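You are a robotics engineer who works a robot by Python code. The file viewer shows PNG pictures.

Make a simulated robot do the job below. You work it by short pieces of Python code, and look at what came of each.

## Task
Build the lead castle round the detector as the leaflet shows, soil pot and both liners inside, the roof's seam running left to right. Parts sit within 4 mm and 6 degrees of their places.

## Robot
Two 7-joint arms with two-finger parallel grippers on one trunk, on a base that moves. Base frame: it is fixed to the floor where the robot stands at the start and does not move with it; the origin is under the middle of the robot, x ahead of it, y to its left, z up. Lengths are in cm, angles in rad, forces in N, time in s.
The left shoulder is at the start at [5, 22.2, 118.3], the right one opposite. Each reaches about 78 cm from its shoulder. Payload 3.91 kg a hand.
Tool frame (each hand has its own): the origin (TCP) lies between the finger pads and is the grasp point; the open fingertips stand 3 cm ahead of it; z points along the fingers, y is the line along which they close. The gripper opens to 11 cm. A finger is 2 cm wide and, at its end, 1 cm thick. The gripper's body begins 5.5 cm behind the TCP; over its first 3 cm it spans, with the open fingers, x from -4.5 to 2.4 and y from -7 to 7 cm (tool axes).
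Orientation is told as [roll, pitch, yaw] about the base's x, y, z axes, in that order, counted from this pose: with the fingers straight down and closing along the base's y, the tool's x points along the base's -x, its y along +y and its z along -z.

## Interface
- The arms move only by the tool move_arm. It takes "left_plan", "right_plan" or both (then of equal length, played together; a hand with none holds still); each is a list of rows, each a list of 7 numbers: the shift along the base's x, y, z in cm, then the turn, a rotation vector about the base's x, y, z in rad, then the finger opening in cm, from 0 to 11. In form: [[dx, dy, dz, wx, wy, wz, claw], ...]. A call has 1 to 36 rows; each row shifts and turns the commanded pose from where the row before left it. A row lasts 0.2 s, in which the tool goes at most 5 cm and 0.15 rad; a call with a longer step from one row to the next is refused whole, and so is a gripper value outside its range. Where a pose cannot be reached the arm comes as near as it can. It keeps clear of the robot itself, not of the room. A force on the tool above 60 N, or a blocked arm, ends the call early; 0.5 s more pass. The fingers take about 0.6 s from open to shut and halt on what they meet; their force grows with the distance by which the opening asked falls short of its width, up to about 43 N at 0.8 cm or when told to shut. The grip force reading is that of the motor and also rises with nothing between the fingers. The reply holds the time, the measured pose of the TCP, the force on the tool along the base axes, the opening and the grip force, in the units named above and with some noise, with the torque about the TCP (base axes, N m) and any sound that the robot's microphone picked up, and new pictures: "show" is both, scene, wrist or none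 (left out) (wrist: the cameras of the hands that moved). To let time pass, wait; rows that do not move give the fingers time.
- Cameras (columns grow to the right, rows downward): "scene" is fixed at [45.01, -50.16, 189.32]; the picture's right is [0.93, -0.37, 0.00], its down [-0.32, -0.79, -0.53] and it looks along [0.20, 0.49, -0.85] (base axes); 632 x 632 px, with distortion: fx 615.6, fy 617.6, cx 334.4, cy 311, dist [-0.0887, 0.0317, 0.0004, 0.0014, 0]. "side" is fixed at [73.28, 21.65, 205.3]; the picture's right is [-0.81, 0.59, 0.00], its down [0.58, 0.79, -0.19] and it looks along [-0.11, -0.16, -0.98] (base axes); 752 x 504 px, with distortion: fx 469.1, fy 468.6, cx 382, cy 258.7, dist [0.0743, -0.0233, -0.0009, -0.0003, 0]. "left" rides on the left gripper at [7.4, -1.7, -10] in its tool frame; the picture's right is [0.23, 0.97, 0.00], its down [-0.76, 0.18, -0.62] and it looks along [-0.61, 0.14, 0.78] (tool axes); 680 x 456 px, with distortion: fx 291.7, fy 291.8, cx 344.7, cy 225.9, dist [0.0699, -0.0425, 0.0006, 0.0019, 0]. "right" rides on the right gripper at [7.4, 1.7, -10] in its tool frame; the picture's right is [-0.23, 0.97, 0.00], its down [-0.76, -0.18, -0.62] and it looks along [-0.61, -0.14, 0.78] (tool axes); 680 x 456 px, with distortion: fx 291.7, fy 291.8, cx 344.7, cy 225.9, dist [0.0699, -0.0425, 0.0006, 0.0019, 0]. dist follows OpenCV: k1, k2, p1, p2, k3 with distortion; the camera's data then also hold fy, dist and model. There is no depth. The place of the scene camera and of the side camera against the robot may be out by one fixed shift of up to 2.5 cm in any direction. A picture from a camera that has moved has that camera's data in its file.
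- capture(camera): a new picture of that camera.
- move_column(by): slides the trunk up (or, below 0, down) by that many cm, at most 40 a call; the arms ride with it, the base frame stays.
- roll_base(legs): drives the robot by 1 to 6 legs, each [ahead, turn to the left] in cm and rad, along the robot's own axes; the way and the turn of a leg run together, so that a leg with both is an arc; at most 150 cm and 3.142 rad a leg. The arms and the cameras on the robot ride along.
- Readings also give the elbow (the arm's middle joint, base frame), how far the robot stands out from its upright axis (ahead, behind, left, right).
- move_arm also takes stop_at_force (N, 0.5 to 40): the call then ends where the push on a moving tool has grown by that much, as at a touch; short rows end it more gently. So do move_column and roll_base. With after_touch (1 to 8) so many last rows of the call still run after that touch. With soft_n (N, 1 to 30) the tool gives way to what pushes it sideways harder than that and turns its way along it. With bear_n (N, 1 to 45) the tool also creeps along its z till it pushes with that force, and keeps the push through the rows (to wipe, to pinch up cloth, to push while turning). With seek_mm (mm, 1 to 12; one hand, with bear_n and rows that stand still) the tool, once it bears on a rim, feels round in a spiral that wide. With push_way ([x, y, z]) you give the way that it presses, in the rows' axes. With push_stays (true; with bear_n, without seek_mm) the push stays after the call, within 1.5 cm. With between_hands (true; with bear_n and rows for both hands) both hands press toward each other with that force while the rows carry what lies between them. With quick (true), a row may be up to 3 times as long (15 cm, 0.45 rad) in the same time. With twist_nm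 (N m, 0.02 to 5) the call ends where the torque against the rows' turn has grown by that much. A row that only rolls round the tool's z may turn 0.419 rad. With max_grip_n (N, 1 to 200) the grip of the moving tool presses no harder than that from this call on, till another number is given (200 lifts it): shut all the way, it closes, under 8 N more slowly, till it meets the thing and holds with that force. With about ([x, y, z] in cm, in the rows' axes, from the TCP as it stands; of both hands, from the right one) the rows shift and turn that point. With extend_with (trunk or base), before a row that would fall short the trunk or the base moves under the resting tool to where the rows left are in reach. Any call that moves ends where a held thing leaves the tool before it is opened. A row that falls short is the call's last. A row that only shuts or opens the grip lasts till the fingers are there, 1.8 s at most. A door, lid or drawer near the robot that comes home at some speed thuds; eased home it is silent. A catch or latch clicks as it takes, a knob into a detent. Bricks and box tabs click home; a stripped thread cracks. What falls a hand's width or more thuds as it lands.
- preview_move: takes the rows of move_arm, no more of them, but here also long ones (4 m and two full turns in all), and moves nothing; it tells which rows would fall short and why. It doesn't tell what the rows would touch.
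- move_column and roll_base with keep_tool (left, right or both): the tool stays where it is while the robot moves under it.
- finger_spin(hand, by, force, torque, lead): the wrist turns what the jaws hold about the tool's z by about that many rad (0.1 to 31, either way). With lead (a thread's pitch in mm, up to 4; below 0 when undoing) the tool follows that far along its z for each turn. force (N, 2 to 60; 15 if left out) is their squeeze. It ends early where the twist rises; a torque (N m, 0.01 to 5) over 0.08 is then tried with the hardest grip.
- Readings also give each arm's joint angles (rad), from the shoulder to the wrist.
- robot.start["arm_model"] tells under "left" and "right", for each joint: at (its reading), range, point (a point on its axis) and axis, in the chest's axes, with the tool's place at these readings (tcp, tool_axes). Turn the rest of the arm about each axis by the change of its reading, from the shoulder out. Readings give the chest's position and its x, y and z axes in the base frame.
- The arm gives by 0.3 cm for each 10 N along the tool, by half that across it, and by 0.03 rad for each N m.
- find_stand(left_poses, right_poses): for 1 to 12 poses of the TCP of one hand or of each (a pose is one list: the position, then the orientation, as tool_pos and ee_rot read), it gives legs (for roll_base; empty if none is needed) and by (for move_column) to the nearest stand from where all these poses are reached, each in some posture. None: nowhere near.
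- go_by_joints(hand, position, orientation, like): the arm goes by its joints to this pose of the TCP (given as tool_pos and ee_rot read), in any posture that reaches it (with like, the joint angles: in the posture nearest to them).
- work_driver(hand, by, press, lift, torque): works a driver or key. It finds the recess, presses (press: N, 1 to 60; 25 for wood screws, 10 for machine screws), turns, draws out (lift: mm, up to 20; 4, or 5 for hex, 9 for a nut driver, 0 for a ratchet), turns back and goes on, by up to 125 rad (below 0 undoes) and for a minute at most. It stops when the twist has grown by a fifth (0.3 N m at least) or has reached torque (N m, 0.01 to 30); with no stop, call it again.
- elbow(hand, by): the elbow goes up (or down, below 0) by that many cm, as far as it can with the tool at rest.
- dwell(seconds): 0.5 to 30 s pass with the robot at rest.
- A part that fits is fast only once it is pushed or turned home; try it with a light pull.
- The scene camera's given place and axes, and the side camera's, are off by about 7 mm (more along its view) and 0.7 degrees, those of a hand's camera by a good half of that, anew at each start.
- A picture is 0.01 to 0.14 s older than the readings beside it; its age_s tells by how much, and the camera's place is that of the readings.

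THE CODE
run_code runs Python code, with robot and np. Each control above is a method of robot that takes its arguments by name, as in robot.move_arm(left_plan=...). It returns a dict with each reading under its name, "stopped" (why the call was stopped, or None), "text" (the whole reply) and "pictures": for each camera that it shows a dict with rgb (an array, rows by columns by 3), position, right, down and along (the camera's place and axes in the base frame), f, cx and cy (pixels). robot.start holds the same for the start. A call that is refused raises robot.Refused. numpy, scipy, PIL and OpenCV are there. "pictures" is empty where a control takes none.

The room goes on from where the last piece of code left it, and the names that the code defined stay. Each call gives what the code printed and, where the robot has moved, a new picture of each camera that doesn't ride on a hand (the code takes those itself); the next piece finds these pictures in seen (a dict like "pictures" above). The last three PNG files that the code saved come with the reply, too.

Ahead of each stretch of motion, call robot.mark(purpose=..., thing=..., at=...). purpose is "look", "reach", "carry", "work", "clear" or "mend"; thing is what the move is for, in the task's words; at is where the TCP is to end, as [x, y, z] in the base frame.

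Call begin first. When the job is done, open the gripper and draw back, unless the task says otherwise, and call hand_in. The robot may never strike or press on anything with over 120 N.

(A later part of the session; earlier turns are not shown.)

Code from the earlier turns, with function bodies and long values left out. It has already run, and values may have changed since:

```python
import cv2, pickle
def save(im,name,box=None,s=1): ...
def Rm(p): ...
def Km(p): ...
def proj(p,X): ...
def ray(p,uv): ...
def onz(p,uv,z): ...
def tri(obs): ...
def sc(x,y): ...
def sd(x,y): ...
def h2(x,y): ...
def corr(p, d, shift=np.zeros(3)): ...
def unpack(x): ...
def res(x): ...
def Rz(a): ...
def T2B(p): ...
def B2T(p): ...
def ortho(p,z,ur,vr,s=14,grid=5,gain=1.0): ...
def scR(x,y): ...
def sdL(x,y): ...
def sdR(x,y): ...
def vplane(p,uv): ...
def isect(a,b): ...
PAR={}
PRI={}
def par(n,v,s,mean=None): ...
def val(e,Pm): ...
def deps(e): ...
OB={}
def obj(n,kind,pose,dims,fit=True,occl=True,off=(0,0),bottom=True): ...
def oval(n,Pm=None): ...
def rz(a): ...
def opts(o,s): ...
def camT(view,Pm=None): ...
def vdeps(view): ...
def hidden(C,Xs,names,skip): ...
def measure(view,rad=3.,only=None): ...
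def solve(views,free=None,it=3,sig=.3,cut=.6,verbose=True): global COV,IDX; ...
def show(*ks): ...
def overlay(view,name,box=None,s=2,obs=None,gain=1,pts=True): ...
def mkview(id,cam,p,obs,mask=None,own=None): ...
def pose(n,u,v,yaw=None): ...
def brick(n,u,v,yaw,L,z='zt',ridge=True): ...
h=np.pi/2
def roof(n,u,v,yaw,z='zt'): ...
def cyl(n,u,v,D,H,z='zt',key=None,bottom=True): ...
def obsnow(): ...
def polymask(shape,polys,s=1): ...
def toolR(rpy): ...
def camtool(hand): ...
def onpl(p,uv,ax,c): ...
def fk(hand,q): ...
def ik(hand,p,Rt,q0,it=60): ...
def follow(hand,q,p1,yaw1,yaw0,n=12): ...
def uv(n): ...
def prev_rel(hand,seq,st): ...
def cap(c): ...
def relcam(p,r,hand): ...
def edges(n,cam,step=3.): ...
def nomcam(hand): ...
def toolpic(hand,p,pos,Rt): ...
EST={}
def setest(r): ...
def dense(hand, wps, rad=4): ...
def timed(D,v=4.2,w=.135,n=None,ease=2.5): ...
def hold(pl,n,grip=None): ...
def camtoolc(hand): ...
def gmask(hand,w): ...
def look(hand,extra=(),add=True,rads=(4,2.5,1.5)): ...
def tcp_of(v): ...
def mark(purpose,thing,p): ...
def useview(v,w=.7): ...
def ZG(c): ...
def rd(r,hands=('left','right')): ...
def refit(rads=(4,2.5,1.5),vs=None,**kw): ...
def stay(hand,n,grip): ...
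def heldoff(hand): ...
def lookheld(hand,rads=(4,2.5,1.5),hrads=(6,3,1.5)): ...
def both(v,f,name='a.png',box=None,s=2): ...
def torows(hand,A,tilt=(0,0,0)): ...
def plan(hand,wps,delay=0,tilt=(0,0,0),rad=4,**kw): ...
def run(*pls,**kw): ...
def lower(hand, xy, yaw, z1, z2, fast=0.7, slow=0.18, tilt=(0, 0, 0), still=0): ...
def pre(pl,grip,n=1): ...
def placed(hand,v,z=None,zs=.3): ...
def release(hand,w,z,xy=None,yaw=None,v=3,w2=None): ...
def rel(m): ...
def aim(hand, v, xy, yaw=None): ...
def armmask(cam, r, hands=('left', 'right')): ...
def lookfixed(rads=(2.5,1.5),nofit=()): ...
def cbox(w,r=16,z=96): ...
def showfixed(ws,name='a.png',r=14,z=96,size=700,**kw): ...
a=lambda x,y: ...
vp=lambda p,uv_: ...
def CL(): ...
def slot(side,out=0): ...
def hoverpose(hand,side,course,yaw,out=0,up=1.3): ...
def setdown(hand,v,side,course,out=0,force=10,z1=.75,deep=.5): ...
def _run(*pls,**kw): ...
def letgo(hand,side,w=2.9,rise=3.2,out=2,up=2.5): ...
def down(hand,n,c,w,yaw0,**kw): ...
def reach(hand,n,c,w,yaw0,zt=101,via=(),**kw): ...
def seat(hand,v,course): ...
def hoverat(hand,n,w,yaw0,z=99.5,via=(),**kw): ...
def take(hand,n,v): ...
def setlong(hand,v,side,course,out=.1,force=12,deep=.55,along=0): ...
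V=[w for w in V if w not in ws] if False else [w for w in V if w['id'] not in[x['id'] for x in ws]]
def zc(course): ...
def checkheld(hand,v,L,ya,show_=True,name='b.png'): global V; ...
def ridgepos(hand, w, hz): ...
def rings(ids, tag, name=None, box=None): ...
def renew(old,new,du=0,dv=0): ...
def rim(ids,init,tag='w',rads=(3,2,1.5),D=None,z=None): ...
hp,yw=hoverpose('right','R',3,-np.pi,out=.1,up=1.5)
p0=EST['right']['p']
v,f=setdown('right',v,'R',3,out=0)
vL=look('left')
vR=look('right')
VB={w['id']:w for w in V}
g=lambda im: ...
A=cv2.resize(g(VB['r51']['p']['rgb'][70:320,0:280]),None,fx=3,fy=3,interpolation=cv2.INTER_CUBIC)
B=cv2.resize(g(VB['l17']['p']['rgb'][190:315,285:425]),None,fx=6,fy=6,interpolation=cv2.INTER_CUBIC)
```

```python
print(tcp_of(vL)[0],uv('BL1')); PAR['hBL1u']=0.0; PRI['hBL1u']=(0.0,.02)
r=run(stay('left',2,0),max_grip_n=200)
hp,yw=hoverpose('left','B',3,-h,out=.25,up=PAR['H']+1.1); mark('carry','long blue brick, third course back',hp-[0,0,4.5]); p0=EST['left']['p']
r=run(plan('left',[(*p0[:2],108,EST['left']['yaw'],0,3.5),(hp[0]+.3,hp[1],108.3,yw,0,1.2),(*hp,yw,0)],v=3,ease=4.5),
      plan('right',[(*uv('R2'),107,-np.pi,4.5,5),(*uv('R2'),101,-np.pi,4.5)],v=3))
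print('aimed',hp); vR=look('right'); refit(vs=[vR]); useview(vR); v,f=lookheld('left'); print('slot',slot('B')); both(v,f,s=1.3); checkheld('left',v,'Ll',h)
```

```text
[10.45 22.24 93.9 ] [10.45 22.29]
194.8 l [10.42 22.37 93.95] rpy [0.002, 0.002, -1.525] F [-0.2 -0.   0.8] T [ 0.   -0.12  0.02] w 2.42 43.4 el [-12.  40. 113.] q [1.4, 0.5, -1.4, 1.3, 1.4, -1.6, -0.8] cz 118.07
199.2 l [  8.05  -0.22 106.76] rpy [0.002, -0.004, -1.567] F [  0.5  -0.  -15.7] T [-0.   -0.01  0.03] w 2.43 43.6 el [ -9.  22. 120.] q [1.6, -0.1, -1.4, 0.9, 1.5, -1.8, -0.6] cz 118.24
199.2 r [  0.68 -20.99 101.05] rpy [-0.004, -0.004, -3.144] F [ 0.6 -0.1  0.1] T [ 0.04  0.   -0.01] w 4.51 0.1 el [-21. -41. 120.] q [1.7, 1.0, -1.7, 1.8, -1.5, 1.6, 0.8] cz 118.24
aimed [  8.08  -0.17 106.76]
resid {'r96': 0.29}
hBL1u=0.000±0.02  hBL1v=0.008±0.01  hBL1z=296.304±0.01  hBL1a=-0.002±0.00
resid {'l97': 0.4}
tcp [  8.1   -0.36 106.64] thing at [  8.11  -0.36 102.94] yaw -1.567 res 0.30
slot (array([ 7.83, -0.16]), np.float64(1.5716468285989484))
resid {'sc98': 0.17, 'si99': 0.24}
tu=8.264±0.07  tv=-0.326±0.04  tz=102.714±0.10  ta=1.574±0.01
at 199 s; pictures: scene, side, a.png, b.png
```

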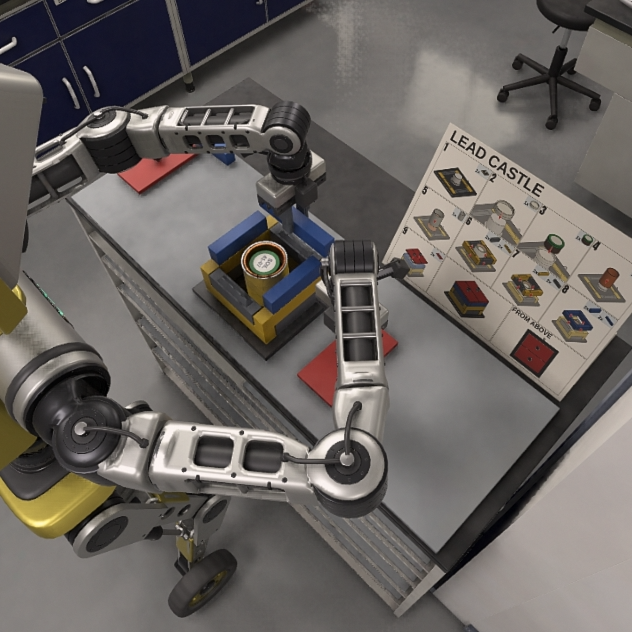

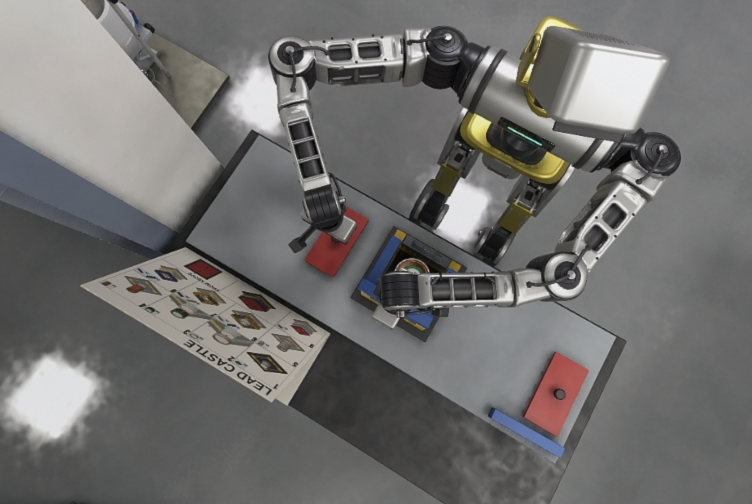

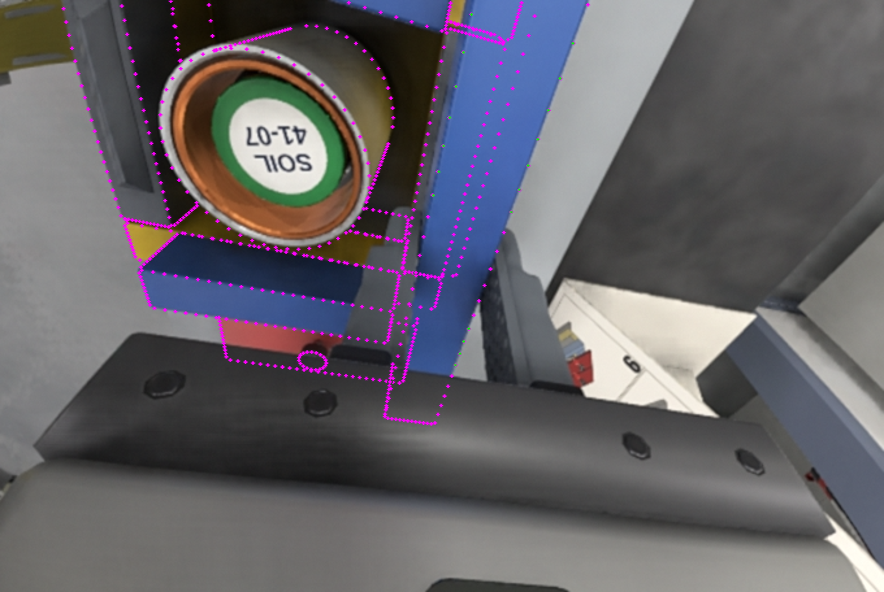

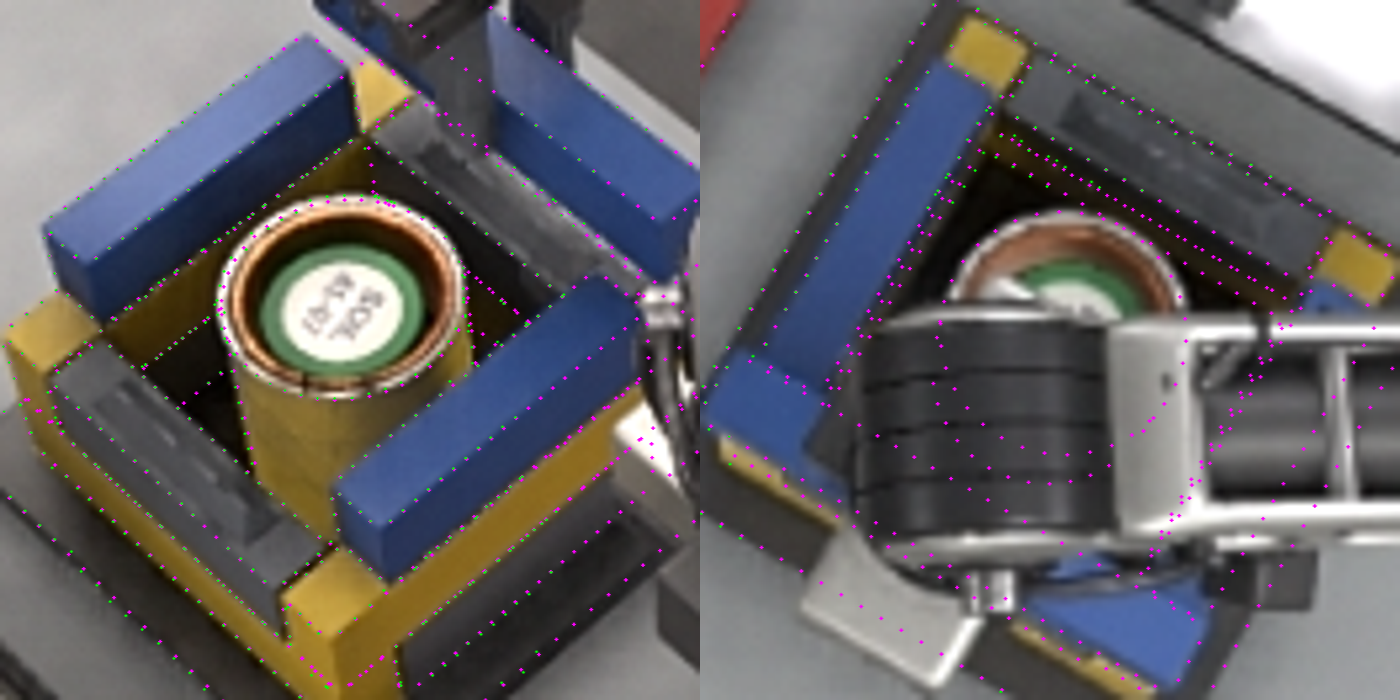

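```python
v,f=setlong('left',v,'B',3,out=.14); both(v,f,s=1.0)
```

```text
corr [-0.28  0.2 ] -0.002
202.8 l [  7.68  -0.14 102.23] rpy [0.002, 0.0, -1.568] F [ 0.3 -2.1 -5.6] T [0.22 0.07 0.14] w 2.43 43.0 el [ -9.  23. 118.] q [1.6, -0.1, -1.4, 0.9, 1.4, -1.7, -0.6] cz 118.16
hBL1u=0.000±0.02  hBL1v=0.005±0.01  hBL1z=296.307±0.01  hBL1a=-0.001±0.00
resid {'l100': 0.38}
tcp [  7.81  -0.16 102.33] thing at [ 7.82 -0.16 98.64] yaw -1.572 res 0.13
  off slot [-0.    0.01] height over seat 0.08
at 203 s; pictures: scene, side, a.png
```

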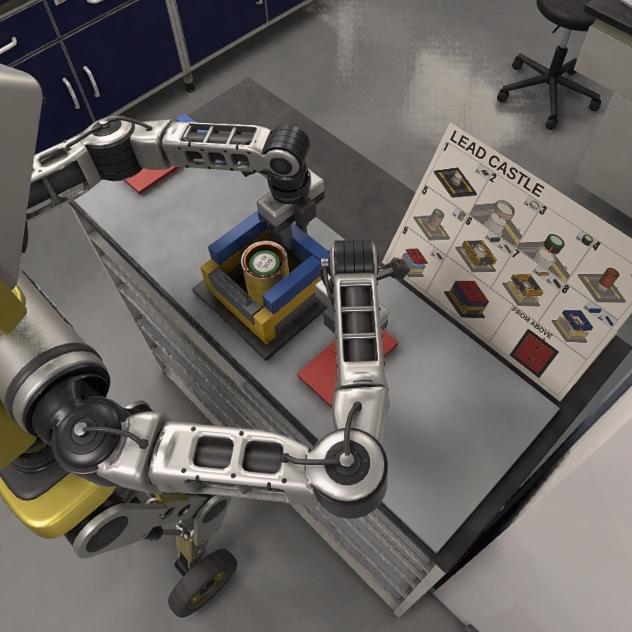

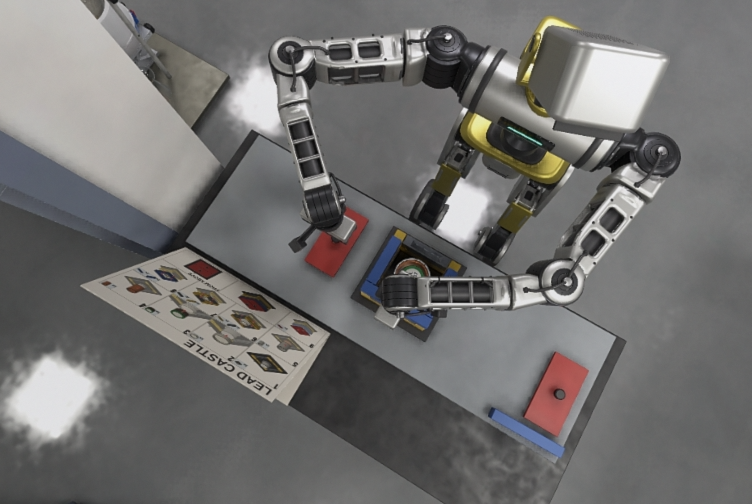

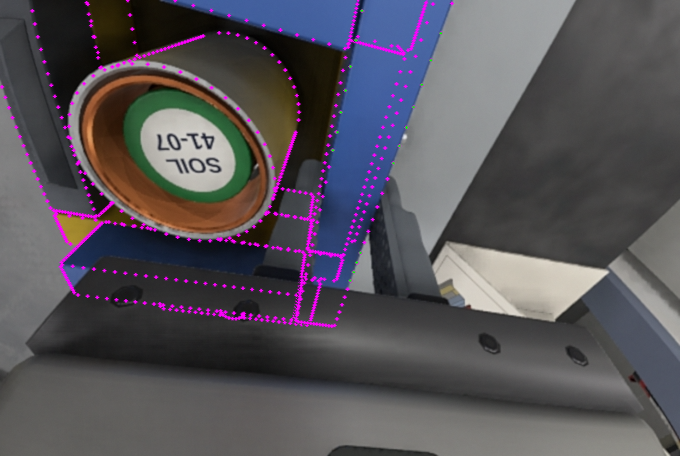

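```python
seat('left',v,3); PRI['pBL1z']=(zc(3),.08)
mark('clear','long blue brick',EST['left']['p']+[1,0,5.7])
r=run(letgo('left','B',w=2.9,out=1))
vL=look('left'); refit(vs=[vL]); useview(vL); rel('pBL1')
mark('reach','long blue brick',[*uv('BL2'),ZG(1.45)])
r=run(hoverat('left','BL2',3.3,-h,z=98.5,via=[(11,14,108,-h,3.3,6)]))
vL=look('left'); ws=lookfixed(); refit(vs=[vL]); useview(vL); show('BL2u','BL2v','BL2a','RH'); rel('pBL1'); rel('pBS1'); rel('pBS2'); rim([w['id'] for w in ws],(-.16,-.22)) if 0 else None
r=run(down('left','BL2',1.45,3.3,-h))
vL=look('left'); refit(vs=[vL]); useview(vL); take('left','BL2',vL); overlay(vL,'a.png',s=1)
```

```text
206.7 l [  8.89  -0.15 107.44] rpy [-0.002, 0.0, -1.57] F [-0.1  0.5  0.4] T [0.01 0.02 0.03] w 2.93 0.1 el [ -9.  21. 120.] q [1.6, -0.1, -1.3, 0.8, 1.5, -1.8, -0.6] cz 118.14
resid {'l101': 0.35}
pBL1 du 7.26 dv 0.07 z-zp 7.10 a -1.568
210.4 l [16.86 39.56 98.45] rpy [0.003, 0.001, -1.545] F [ 0.3 -0.6 -0.2] T [-0.    0.02  0.04] w 3.31 0.2 el [-12.  41. 116.] q [1.5, 0.5, -1.3, 0.7, 1.4, -1.6, -1.4] cz 117.78
resid {'sc103': 0.14, 'si104': 0.21}
resid {'l102': 0.33}
BL2u=16.832±0.02  BL2v=39.432±0.02  BL2a=1.600±0.00  RH=1.416±0.00
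pBL1 du 7.26 dv 0.04 z-zp 7.09 a -1.569
pBS1 du 0.05 dv 7.24 z-zp 7.05 a 3.131
pBS2 du 0.05 dv -7.21 z-zp 7.05 a -3.137
211.8 l [16.81 39.41 94.42] rpy [0.004, 0.002, -1.538] F [-0.5  0.8  2.7] T [ 0.04  0.02 -0.04] w 3.31 0.2 el [-12.  41. 114.] q [1.4, 0.5, -1.4, 0.7, 1.4, -1.5, -1.4] cz 118.24
resid {'l105': 0.41}
in hand [-0.1   0.14 -4.31] -0.002
at 212 s; pictures: scene, side, a.png
```

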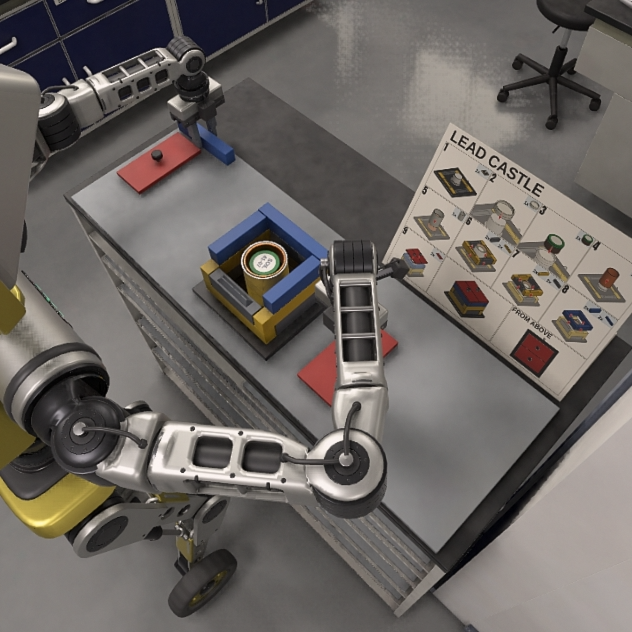

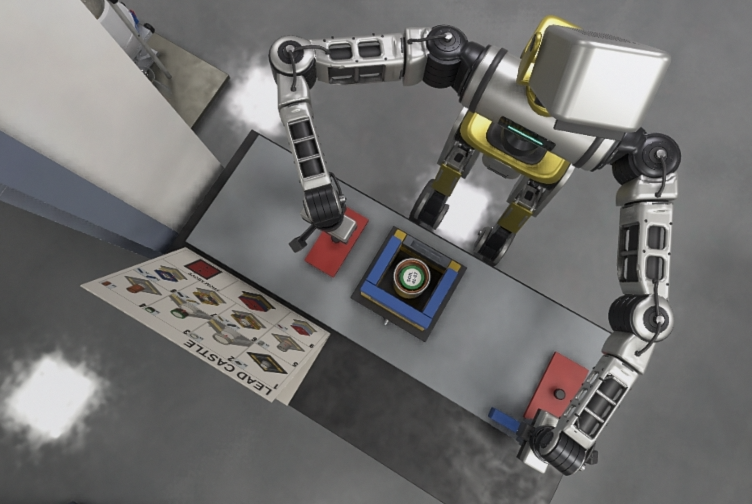

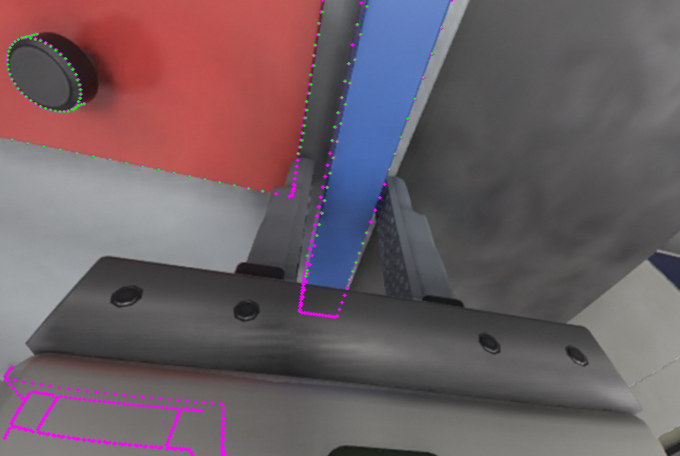

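```python
PAR['hBL2u']=-.05; PRI['hBL2u']=(-.05,.02)
r=run(stay('left',2,0),max_grip_n=200)
hp,yw=hoverpose('left','F',3,-h,out=.25,up=PAR['H']+1.2); mark('carry','long blue brick, third course front',hp-[0,0,4.6]); p0=EST['left']['p']
r=run(plan('left',[(*p0[:2],102,EST['left']['yaw'],0,3),(-2,18,109,yw,0,8),(hp[0]-.3,hp[1],109,yw,0,1.2),(*hp,yw,0)],v=3.1,ease=5))
print('aimed',hp); v,f=lookheld('left'); print('slot',slot('F')); both(v,f,s=1.0); checkheld('left',v,'Ll',h)
```

```text
212.6 l [16.7  39.39 94.59] rpy [0.004, 0.002, -1.538] F [1.9 0.2 2. ] T [-0.01  0.09  0.01] w 2.43 42.9 el [-12.  41. 114.] q [1.4, 0.5, -1.4, 0.7, 1.4, -1.5, -1.4] cz 118.23
217.9 l [ -6.85  -0.34 107.25] rpy [-0.003, 0.002, -1.566] F [  0.5   0.2 -15. ] T [-0.02 -0.02 -0.03] w 2.44 42.9 el [ -9.  28. 123.] q [1.7, 0.1, -1.4, 1.6, 1.7, -1.7, 0.0] cz 118.06
aimed [ -6.92  -0.23 107.48]
hBL2u=-0.050±0.02  hBL2v=0.012±0.01  hBL2z=295.687±0.01  hBL2a=-0.003±0.00
resid {'l106': 0.35}
tcp [ -6.74  -0.36 107.23] thing at [ -6.72  -0.3  102.91] yaw -1.568 res 0.40
slot (array([-6.67, -0.18]), np.float64(1.5717262126884475))
resid {'sc107': 0.2, 'si108': 0.2}
tu=-6.781±0.02  tv=-0.255±0.03  tz=103.026±0.06  ta=1.573±0.00
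at 218 s; pictures: scene, side, a.png, b.png
```

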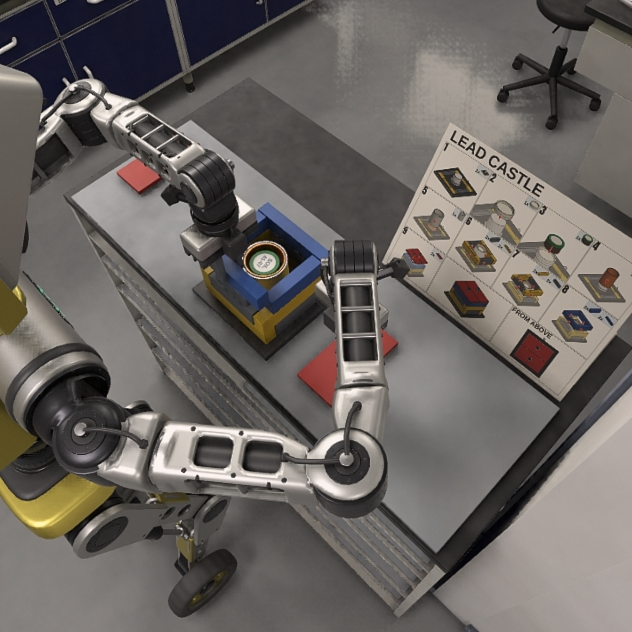

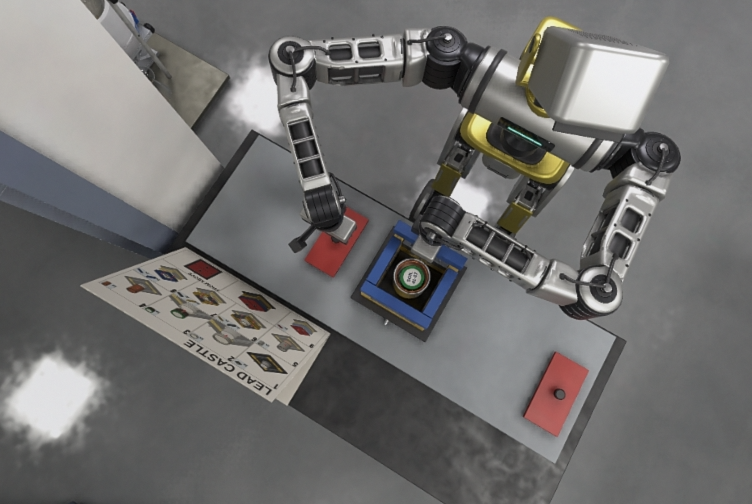

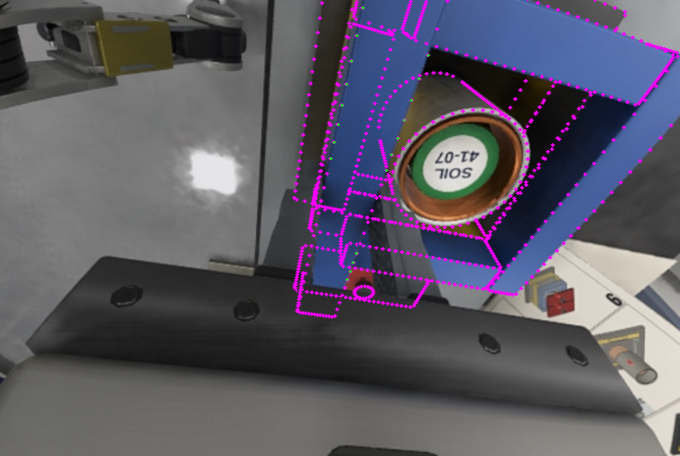

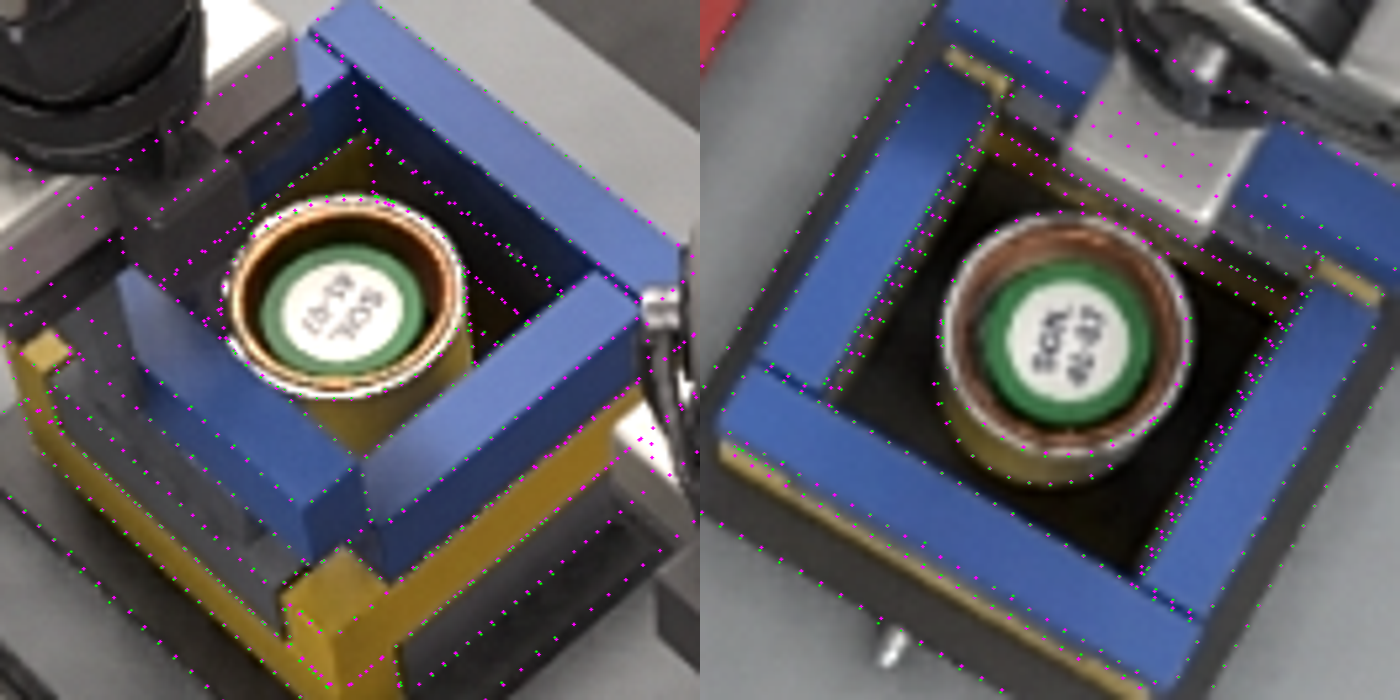

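```python
v,f=setlong('left',v,'F',3,out=.1); both(v,f,s=1.0)
```

```text
corr [0.05 0.13] -0.002
222.2 l [ -6.86  -0.21 102.89] rpy [-0.002, 0.0, -1.572] F [  1.   -2.3 -13.1] T [-0.12 -0.02  0.01] w 2.44 43.0 el [ -9.  29. 120.] q [1.6, 0.1, -1.5, 1.7, 1.6, -1.6, 0.0] cz 118.05
STOPPED stopped in row 17 (left hand): the force on the tool changed by as much as was asked; the commanded pose now lies on the row's line, as far along as the tool got
hBL2u=-0.050±0.02  hBL2v=0.013±0.01  hBL2z=295.687±0.01  hBL2a=-0.003±0.00
resid {'l109': 0.55}
tcp [ -6.91  -0.25 103.  ] thing at [-6.89 -0.21 98.69] yaw -1.574 res 0.30
  off slot [-0.22 -0.03] height over seat 0.13
at 222 s; pictures: scene, side, a.png
```

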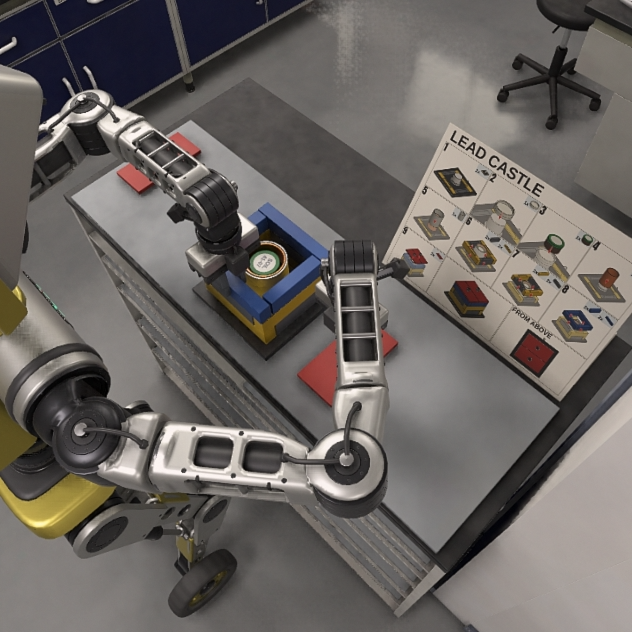

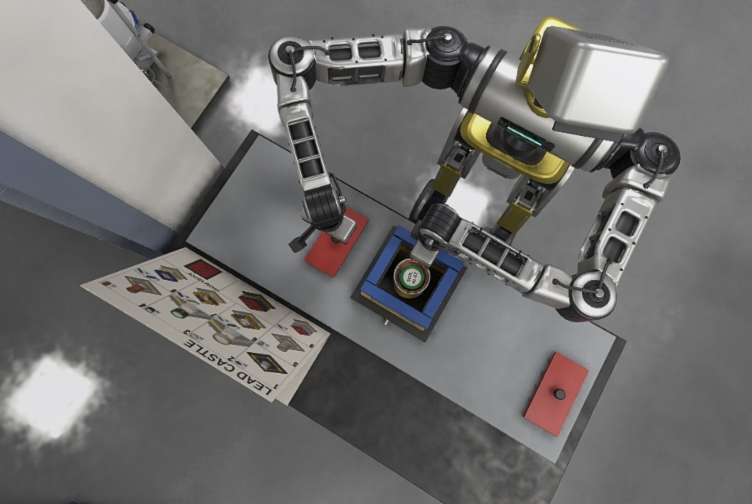

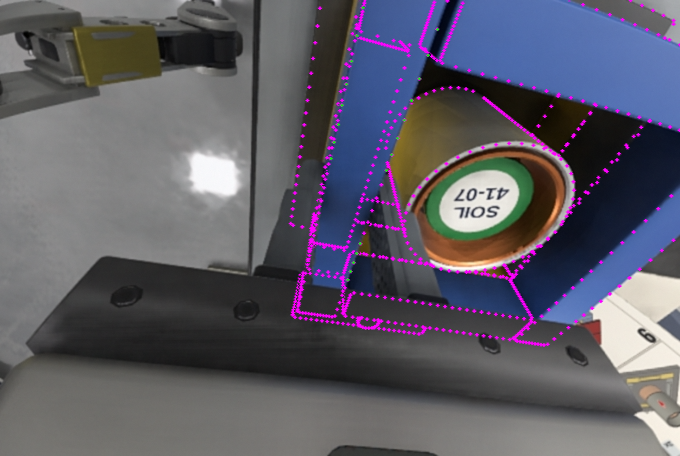

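```python
seat('left',v,3); PRI['pBL2z']=(zc(3),.1)
mark('clear','long blue brick',EST['left']['p']+[-1,0,5.7])
k2=uv('R2'); y2=-np.pi+PAR['R2a']
r=run(letgo('left','F',w=2.95,out=1),plan('right',[(*k2,98,y2,4,1),(*k2,ZG(1.9),y2,4)],v=1.3))
vL=look('left'); vR=look('right'); refit(vs=[vL,vR]); rel('pBL2'); useview(vL); useview(vR)
# refit the roof plates' size with their lower edges too
for n in('R1','R2'): OB[n]['bottom']=True
PAR['RH']=1.25; PAR['RL']=17.0; PAR['RW']=8.35
RV=[w for w in V if w['id'] in('sc0','sd0','l0','r1','l1','l2','r2','l17','l21','l28','l34','r35','r41','r42','r44','r45','r51','r72','r75','r76','r89','r96','l102','l105',vR['id'])]
for rad in(2.5,1.5):
    for w in RV: measure(w,rad,only=['R1','R2','R1k','R2k'])
    solve(RV,free=lambda s:s in('RL','RW','RH','R1u','R1v','R1a','R2u','R2v','R2a','kz','kD'),verbose=False)
show('RL','RW','RH','R1u','R1v','R1a','R2u','R2v','R2a','kz','kD')
VB={w['id']:w for w in V}
overlay(vL,'a.png',s=1);overlay(vR,'b.png',s=1.5);overlay(VB['r51'],'c.png',(0,70,280,320),3)
```

```text
224.6 l [ -7.77   0.05 108.69] rpy [-0.002, 0.0, -1.572] F [-0.5 -0.1  0. ] T [ 0.03  0.01 -0.02] w 2.95 0.0 el [ -9.  28. 123.] q [1.7, 0.1, -1.4, 1.7, 1.7, -1.7, 0.0] cz 118.08
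224.6 r [  0.44 -20.91  94.96] rpy [-0.002, -0.003, -3.139] F [ 0.5 -0.   0. ] T [-0.01  0.02 -0.01] w 4.01 0.0 el [-20. -41. 118.] q [1.6, 1.0, -1.7, 1.8, -1.6, 1.4, 0.8] cz 118.08
resid {'l110': 0.3, 'r111': 0.33}
pBL2 du -7.50 dv 0.11 z-zp 7.13 a -1.559
RL=16.936±0.01  RW=8.328±0.00  RH=1.419±0.00  R1u=5.643±0.00  R1v=41.942±0.00  R1a=0.009±0.00  R2u=0.440±0.00  R2v=-20.931±0.00  R2a=0.002±0.00  kz=3.579±0.00  kD=2.356±0.00
at 225 s; pictures: scene, side, a.png, b.png, c.png
```

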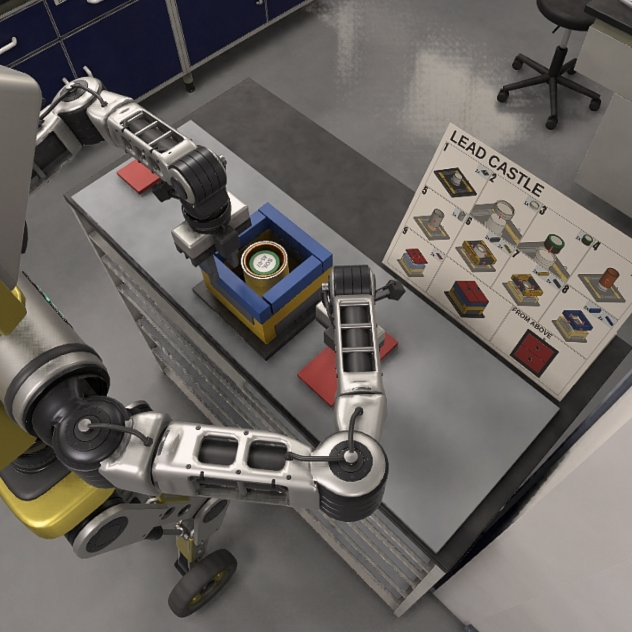

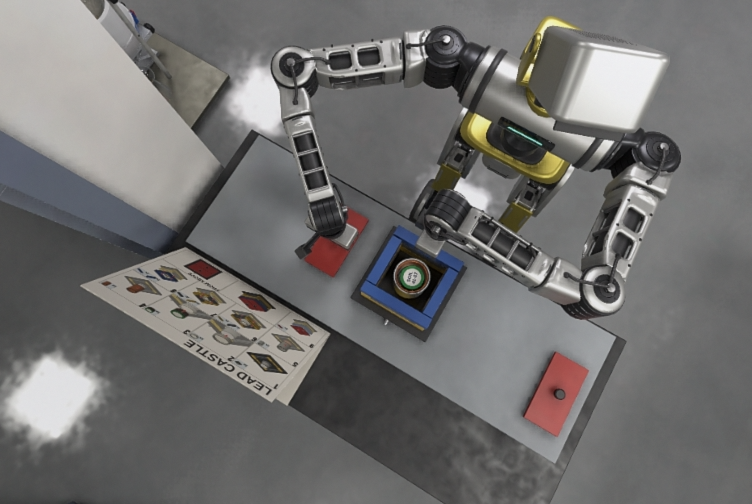

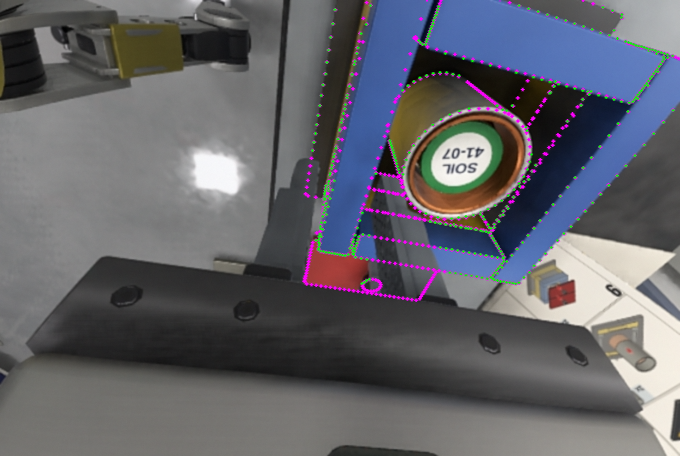

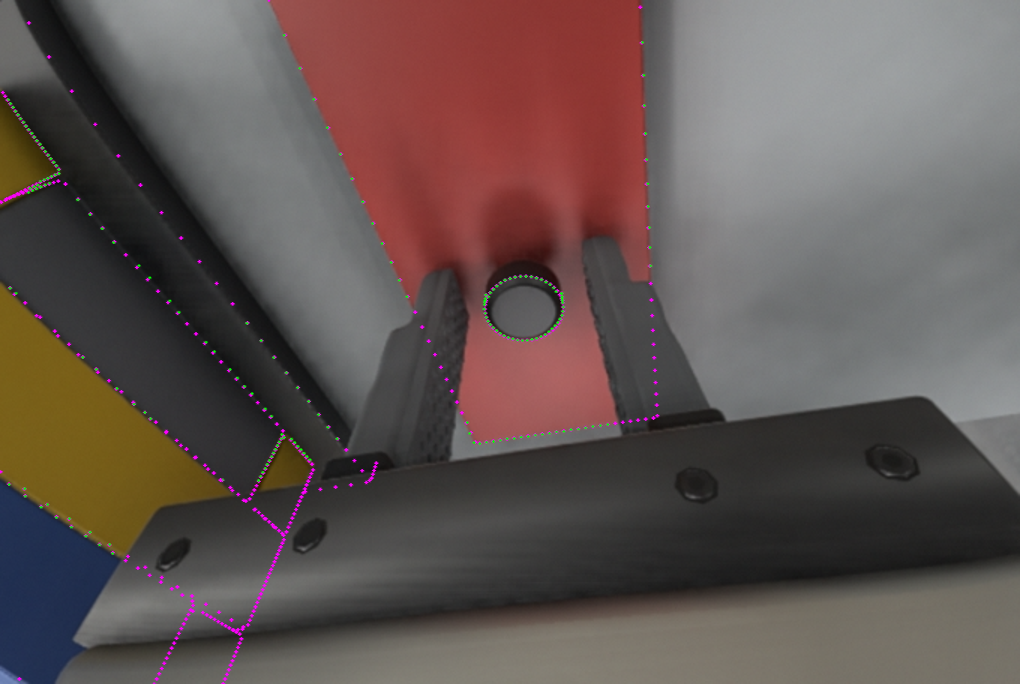

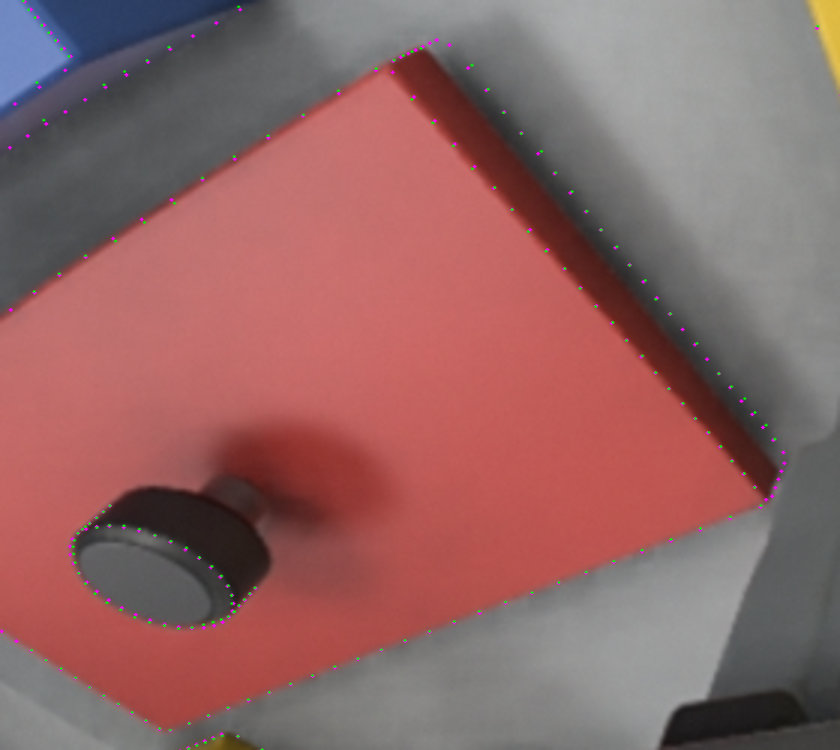

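```python
def sideview(w,n,s):
    # the plate's long side face, straightened: 20 cm x 3 cm
    o=oval(n); xs=np.linspace(-10,10,800); zs=np.linspace(2.2,-1.3,140); Xg,Zg=np.meshgrid(xs,zs)
    G=np.stack([Xg,np.full_like(Xg,s*o[5]/2),Zg],-1)@rz(o[3]).T+o[:3]; cam=camT(w); m=proj(cam,G).astype('float32')
    Y=(G-cam['position'])@Rm(cam).T; bad=(Y[...,2]<1)|(np.hypot(Y[...,0],Y[...,1])>1.45*Y[...,2]); m[bad]=-10
    I=np.clip(255*(np.clip(cv2.remap(w['im'],m[...,0],m[...,1],cv2.INTER_CUBIC),0,255)/255)**.65,0,255).astype('uint8')
    c=(cam['position']-o[:3])@rz(o[3]); ang=np.degrees(np.arctan2(c[2],s*c[1]-o[5]/2))
    cv2.putText(I,f"{n} {s} {w['id']} {ang:.0f}",(5,15),0,.55,(255,255,0),1)
    for z in(0,1.42): y=int((2.2-z)*40); I[y,:25]=(0,255,0); I[y,-25:]=(0,255,0)
    return I
cands={}
for n in('R1','R2'):
  for s in(1,-1):
    L=[]
    for w in V:
        if n not in w['obs']: continue
        o=oval(n); cam=camT(w); c=(cam['position']-o[:3])@rz(o[3]); ang=np.degrees(np.arctan2(c[2],s*c[1]-o[5]/2))
        if ang>75: continue
        G=np.c_[np.linspace(-8.4,8.4,20),np.full(20,s*o[5]/2),np.full(20,.4)]@rz(o[3]).T+o[:3]; Y=(G-cam['position'])@Rm(cam).T; m=proj(cam,G); Hh,Ww=w['im'].shape[:2]
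        ok=(Y[:,2]>1)&(np.hypot(Y[:,0],Y[:,1])<1.45*Y[:,2])&(m[:,0]>0)&(m[:,0]<Ww-1)&(m[:,1]>0)&(m[:,1]<Hh-1)&~hidden(cam['position'],G,w['obs'],n)
        if w['mask'] is not None: ok&=~w['mask'][np.clip(m[:,1].astype(int),0,Hh-1),np.clip(m[:,0].astype(int),0,Ww-1)]
        if ok.sum()>5: L.append((ok.sum()**.5*np.cos(np.radians(ang))*cam['f']/np.linalg.norm(c),w['id']))
    cands[n,s]=[i for _,i in sorted(L)[::-1][:5]]
print(cands)
ims=[sideview(VB[i],n,s) for (n,s),L in cands.items() for i in L]
if len(ims)%2: ims.append(ims[0]*0)
k=len(ims)//2; save(np.hstack([np.vstack(ims[:k]),np.vstack(ims[k:])]),'a.png')
```

```text
code78:22: RuntimeWarning: invalid value encountered in cast
  if w['mask'] is not None: ok&=~w['mask'][np.clip(m[:,1].astype(int),0,Hh-1),np.clip(m[:,0].astype(int),0,Ww-1)]
{('R1', 1): [], ('R1', -1): ['l38', 'l36', 'l37', 'l34', 'r88'], ('R2', 1): ['r42', 'r41', 'r75', 'r93', 'r72'], ('R2', -1): ['r35', 'r39', 'sc0', 'sc84', 'sc63']}
at 225 s; pictures: a.png
```

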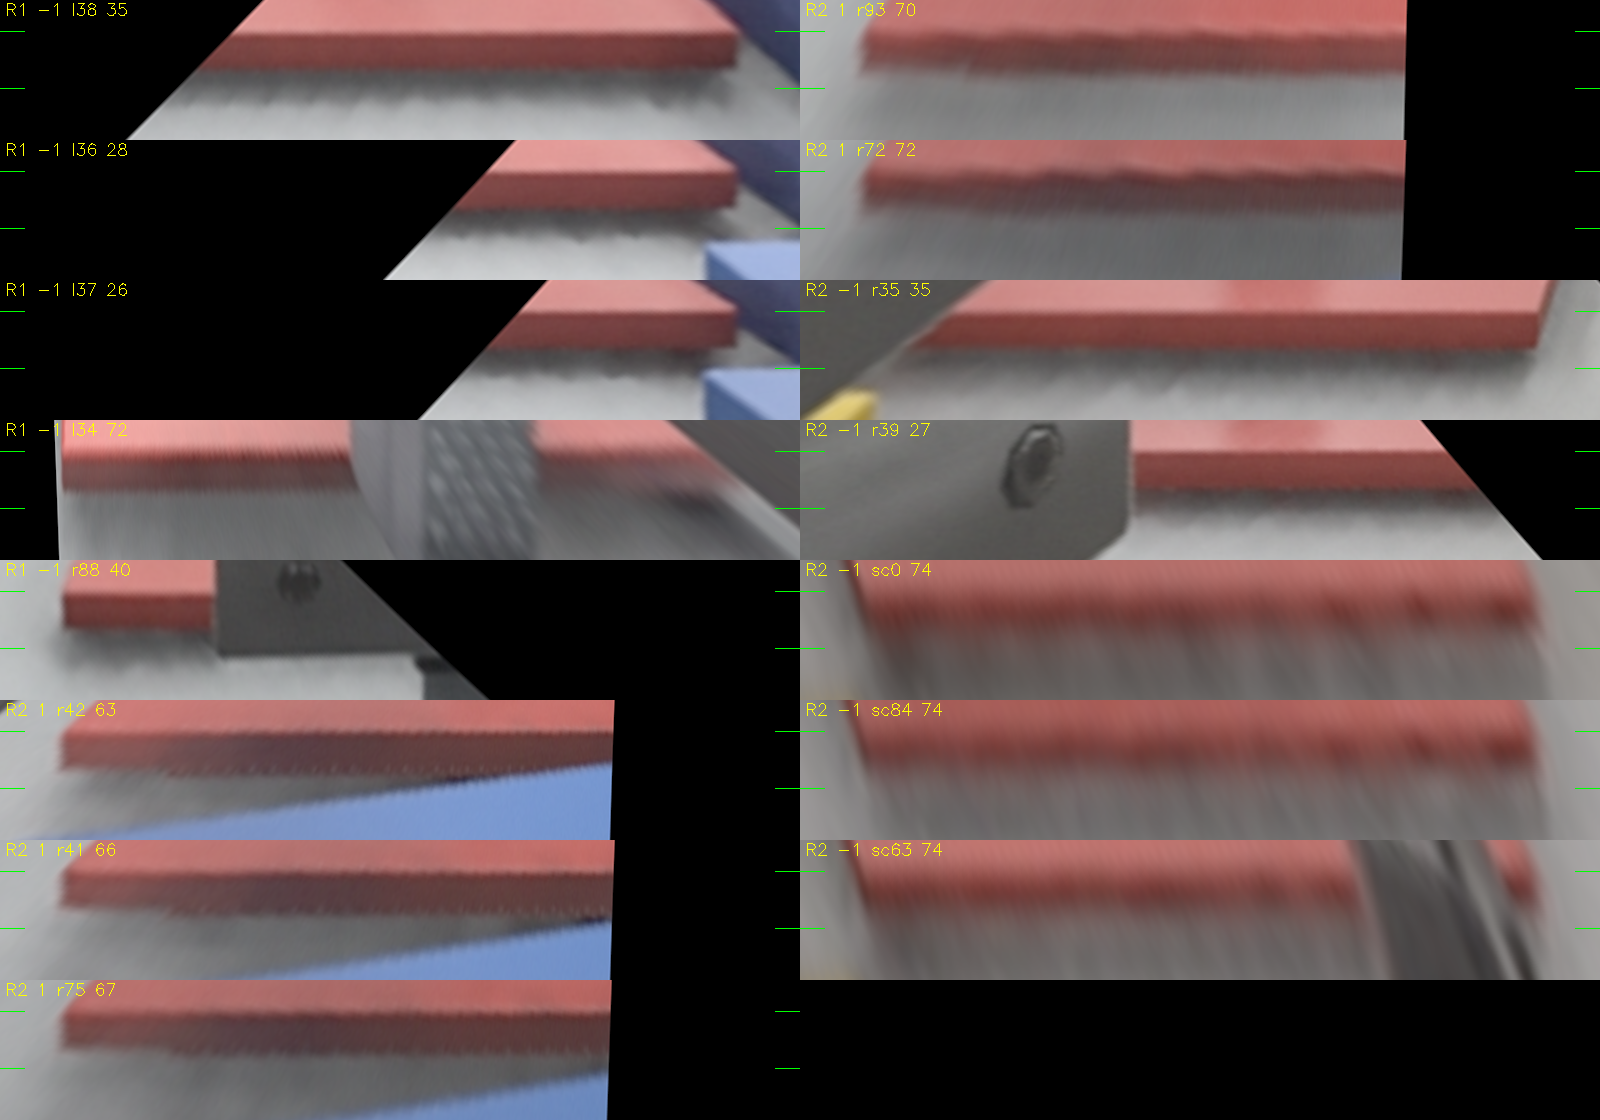

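```python
for n in('R1','R2'): OB[n]['bottom']=False
PAR['RH']=1.42
ws=lookfixed(rads=(2.5,2,1.5)); VB={w['id']:w for w in V}
for n in('pG3','pG4','pY1','pY4','pG1','pG2','pY3','pY2','pBS1','pBS2','pBL1','pBL2'): rel(n)
rim([w['id'] for w in ws]+[vL['id']],(-.16,-.22))
showfixed(ws,'a.png',r=12.5,z=99,size=800,pts=False); save(np.clip(vL['p']['rgb']*1.3,0,255),'b.png',(290,0,560,310),4)
```

```text
resid {'sc112': 0.19, 'si113': 0.19}
pG3 du 0.03 dv 7.24 z-zp 0.08 a 0.003
pG4 du 0.02 dv -7.22 z-zp 0.08 a 3.148
pY1 du -7.30 dv 0.03 z-zp 0.07 a -1.573
pY4 du 7.24 dv -0.05 z-zp 0.06 a -1.571
pG1 du -7.30 dv -0.02 z-zp 3.56 a -1.575
pG2 du 7.18 dv 0.01 z-zp 3.57 a -1.571
pY3 du -0.03 dv -7.24 z-zp 3.54 a -3.135
pY2 du 0.05 dv 7.22 z-zp 3.55 a 3.140
pBS1 du 0.05 dv 7.23 z-zp 7.06 a 3.132
pBS2 du 0.04 dv -7.21 z-zp 7.05 a -3.137
pBL1 du 7.26 dv 0.06 z-zp 7.07 a -1.568
pBL2 du -7.38 dv 0.02 z-zp 7.05 a -1.572
['sc112', 'si113', 'l110'] du -0.12 dv -0.06 res [0.29, 0.25, 0.15]
at 225 s; pictures: a.png, b.png
```

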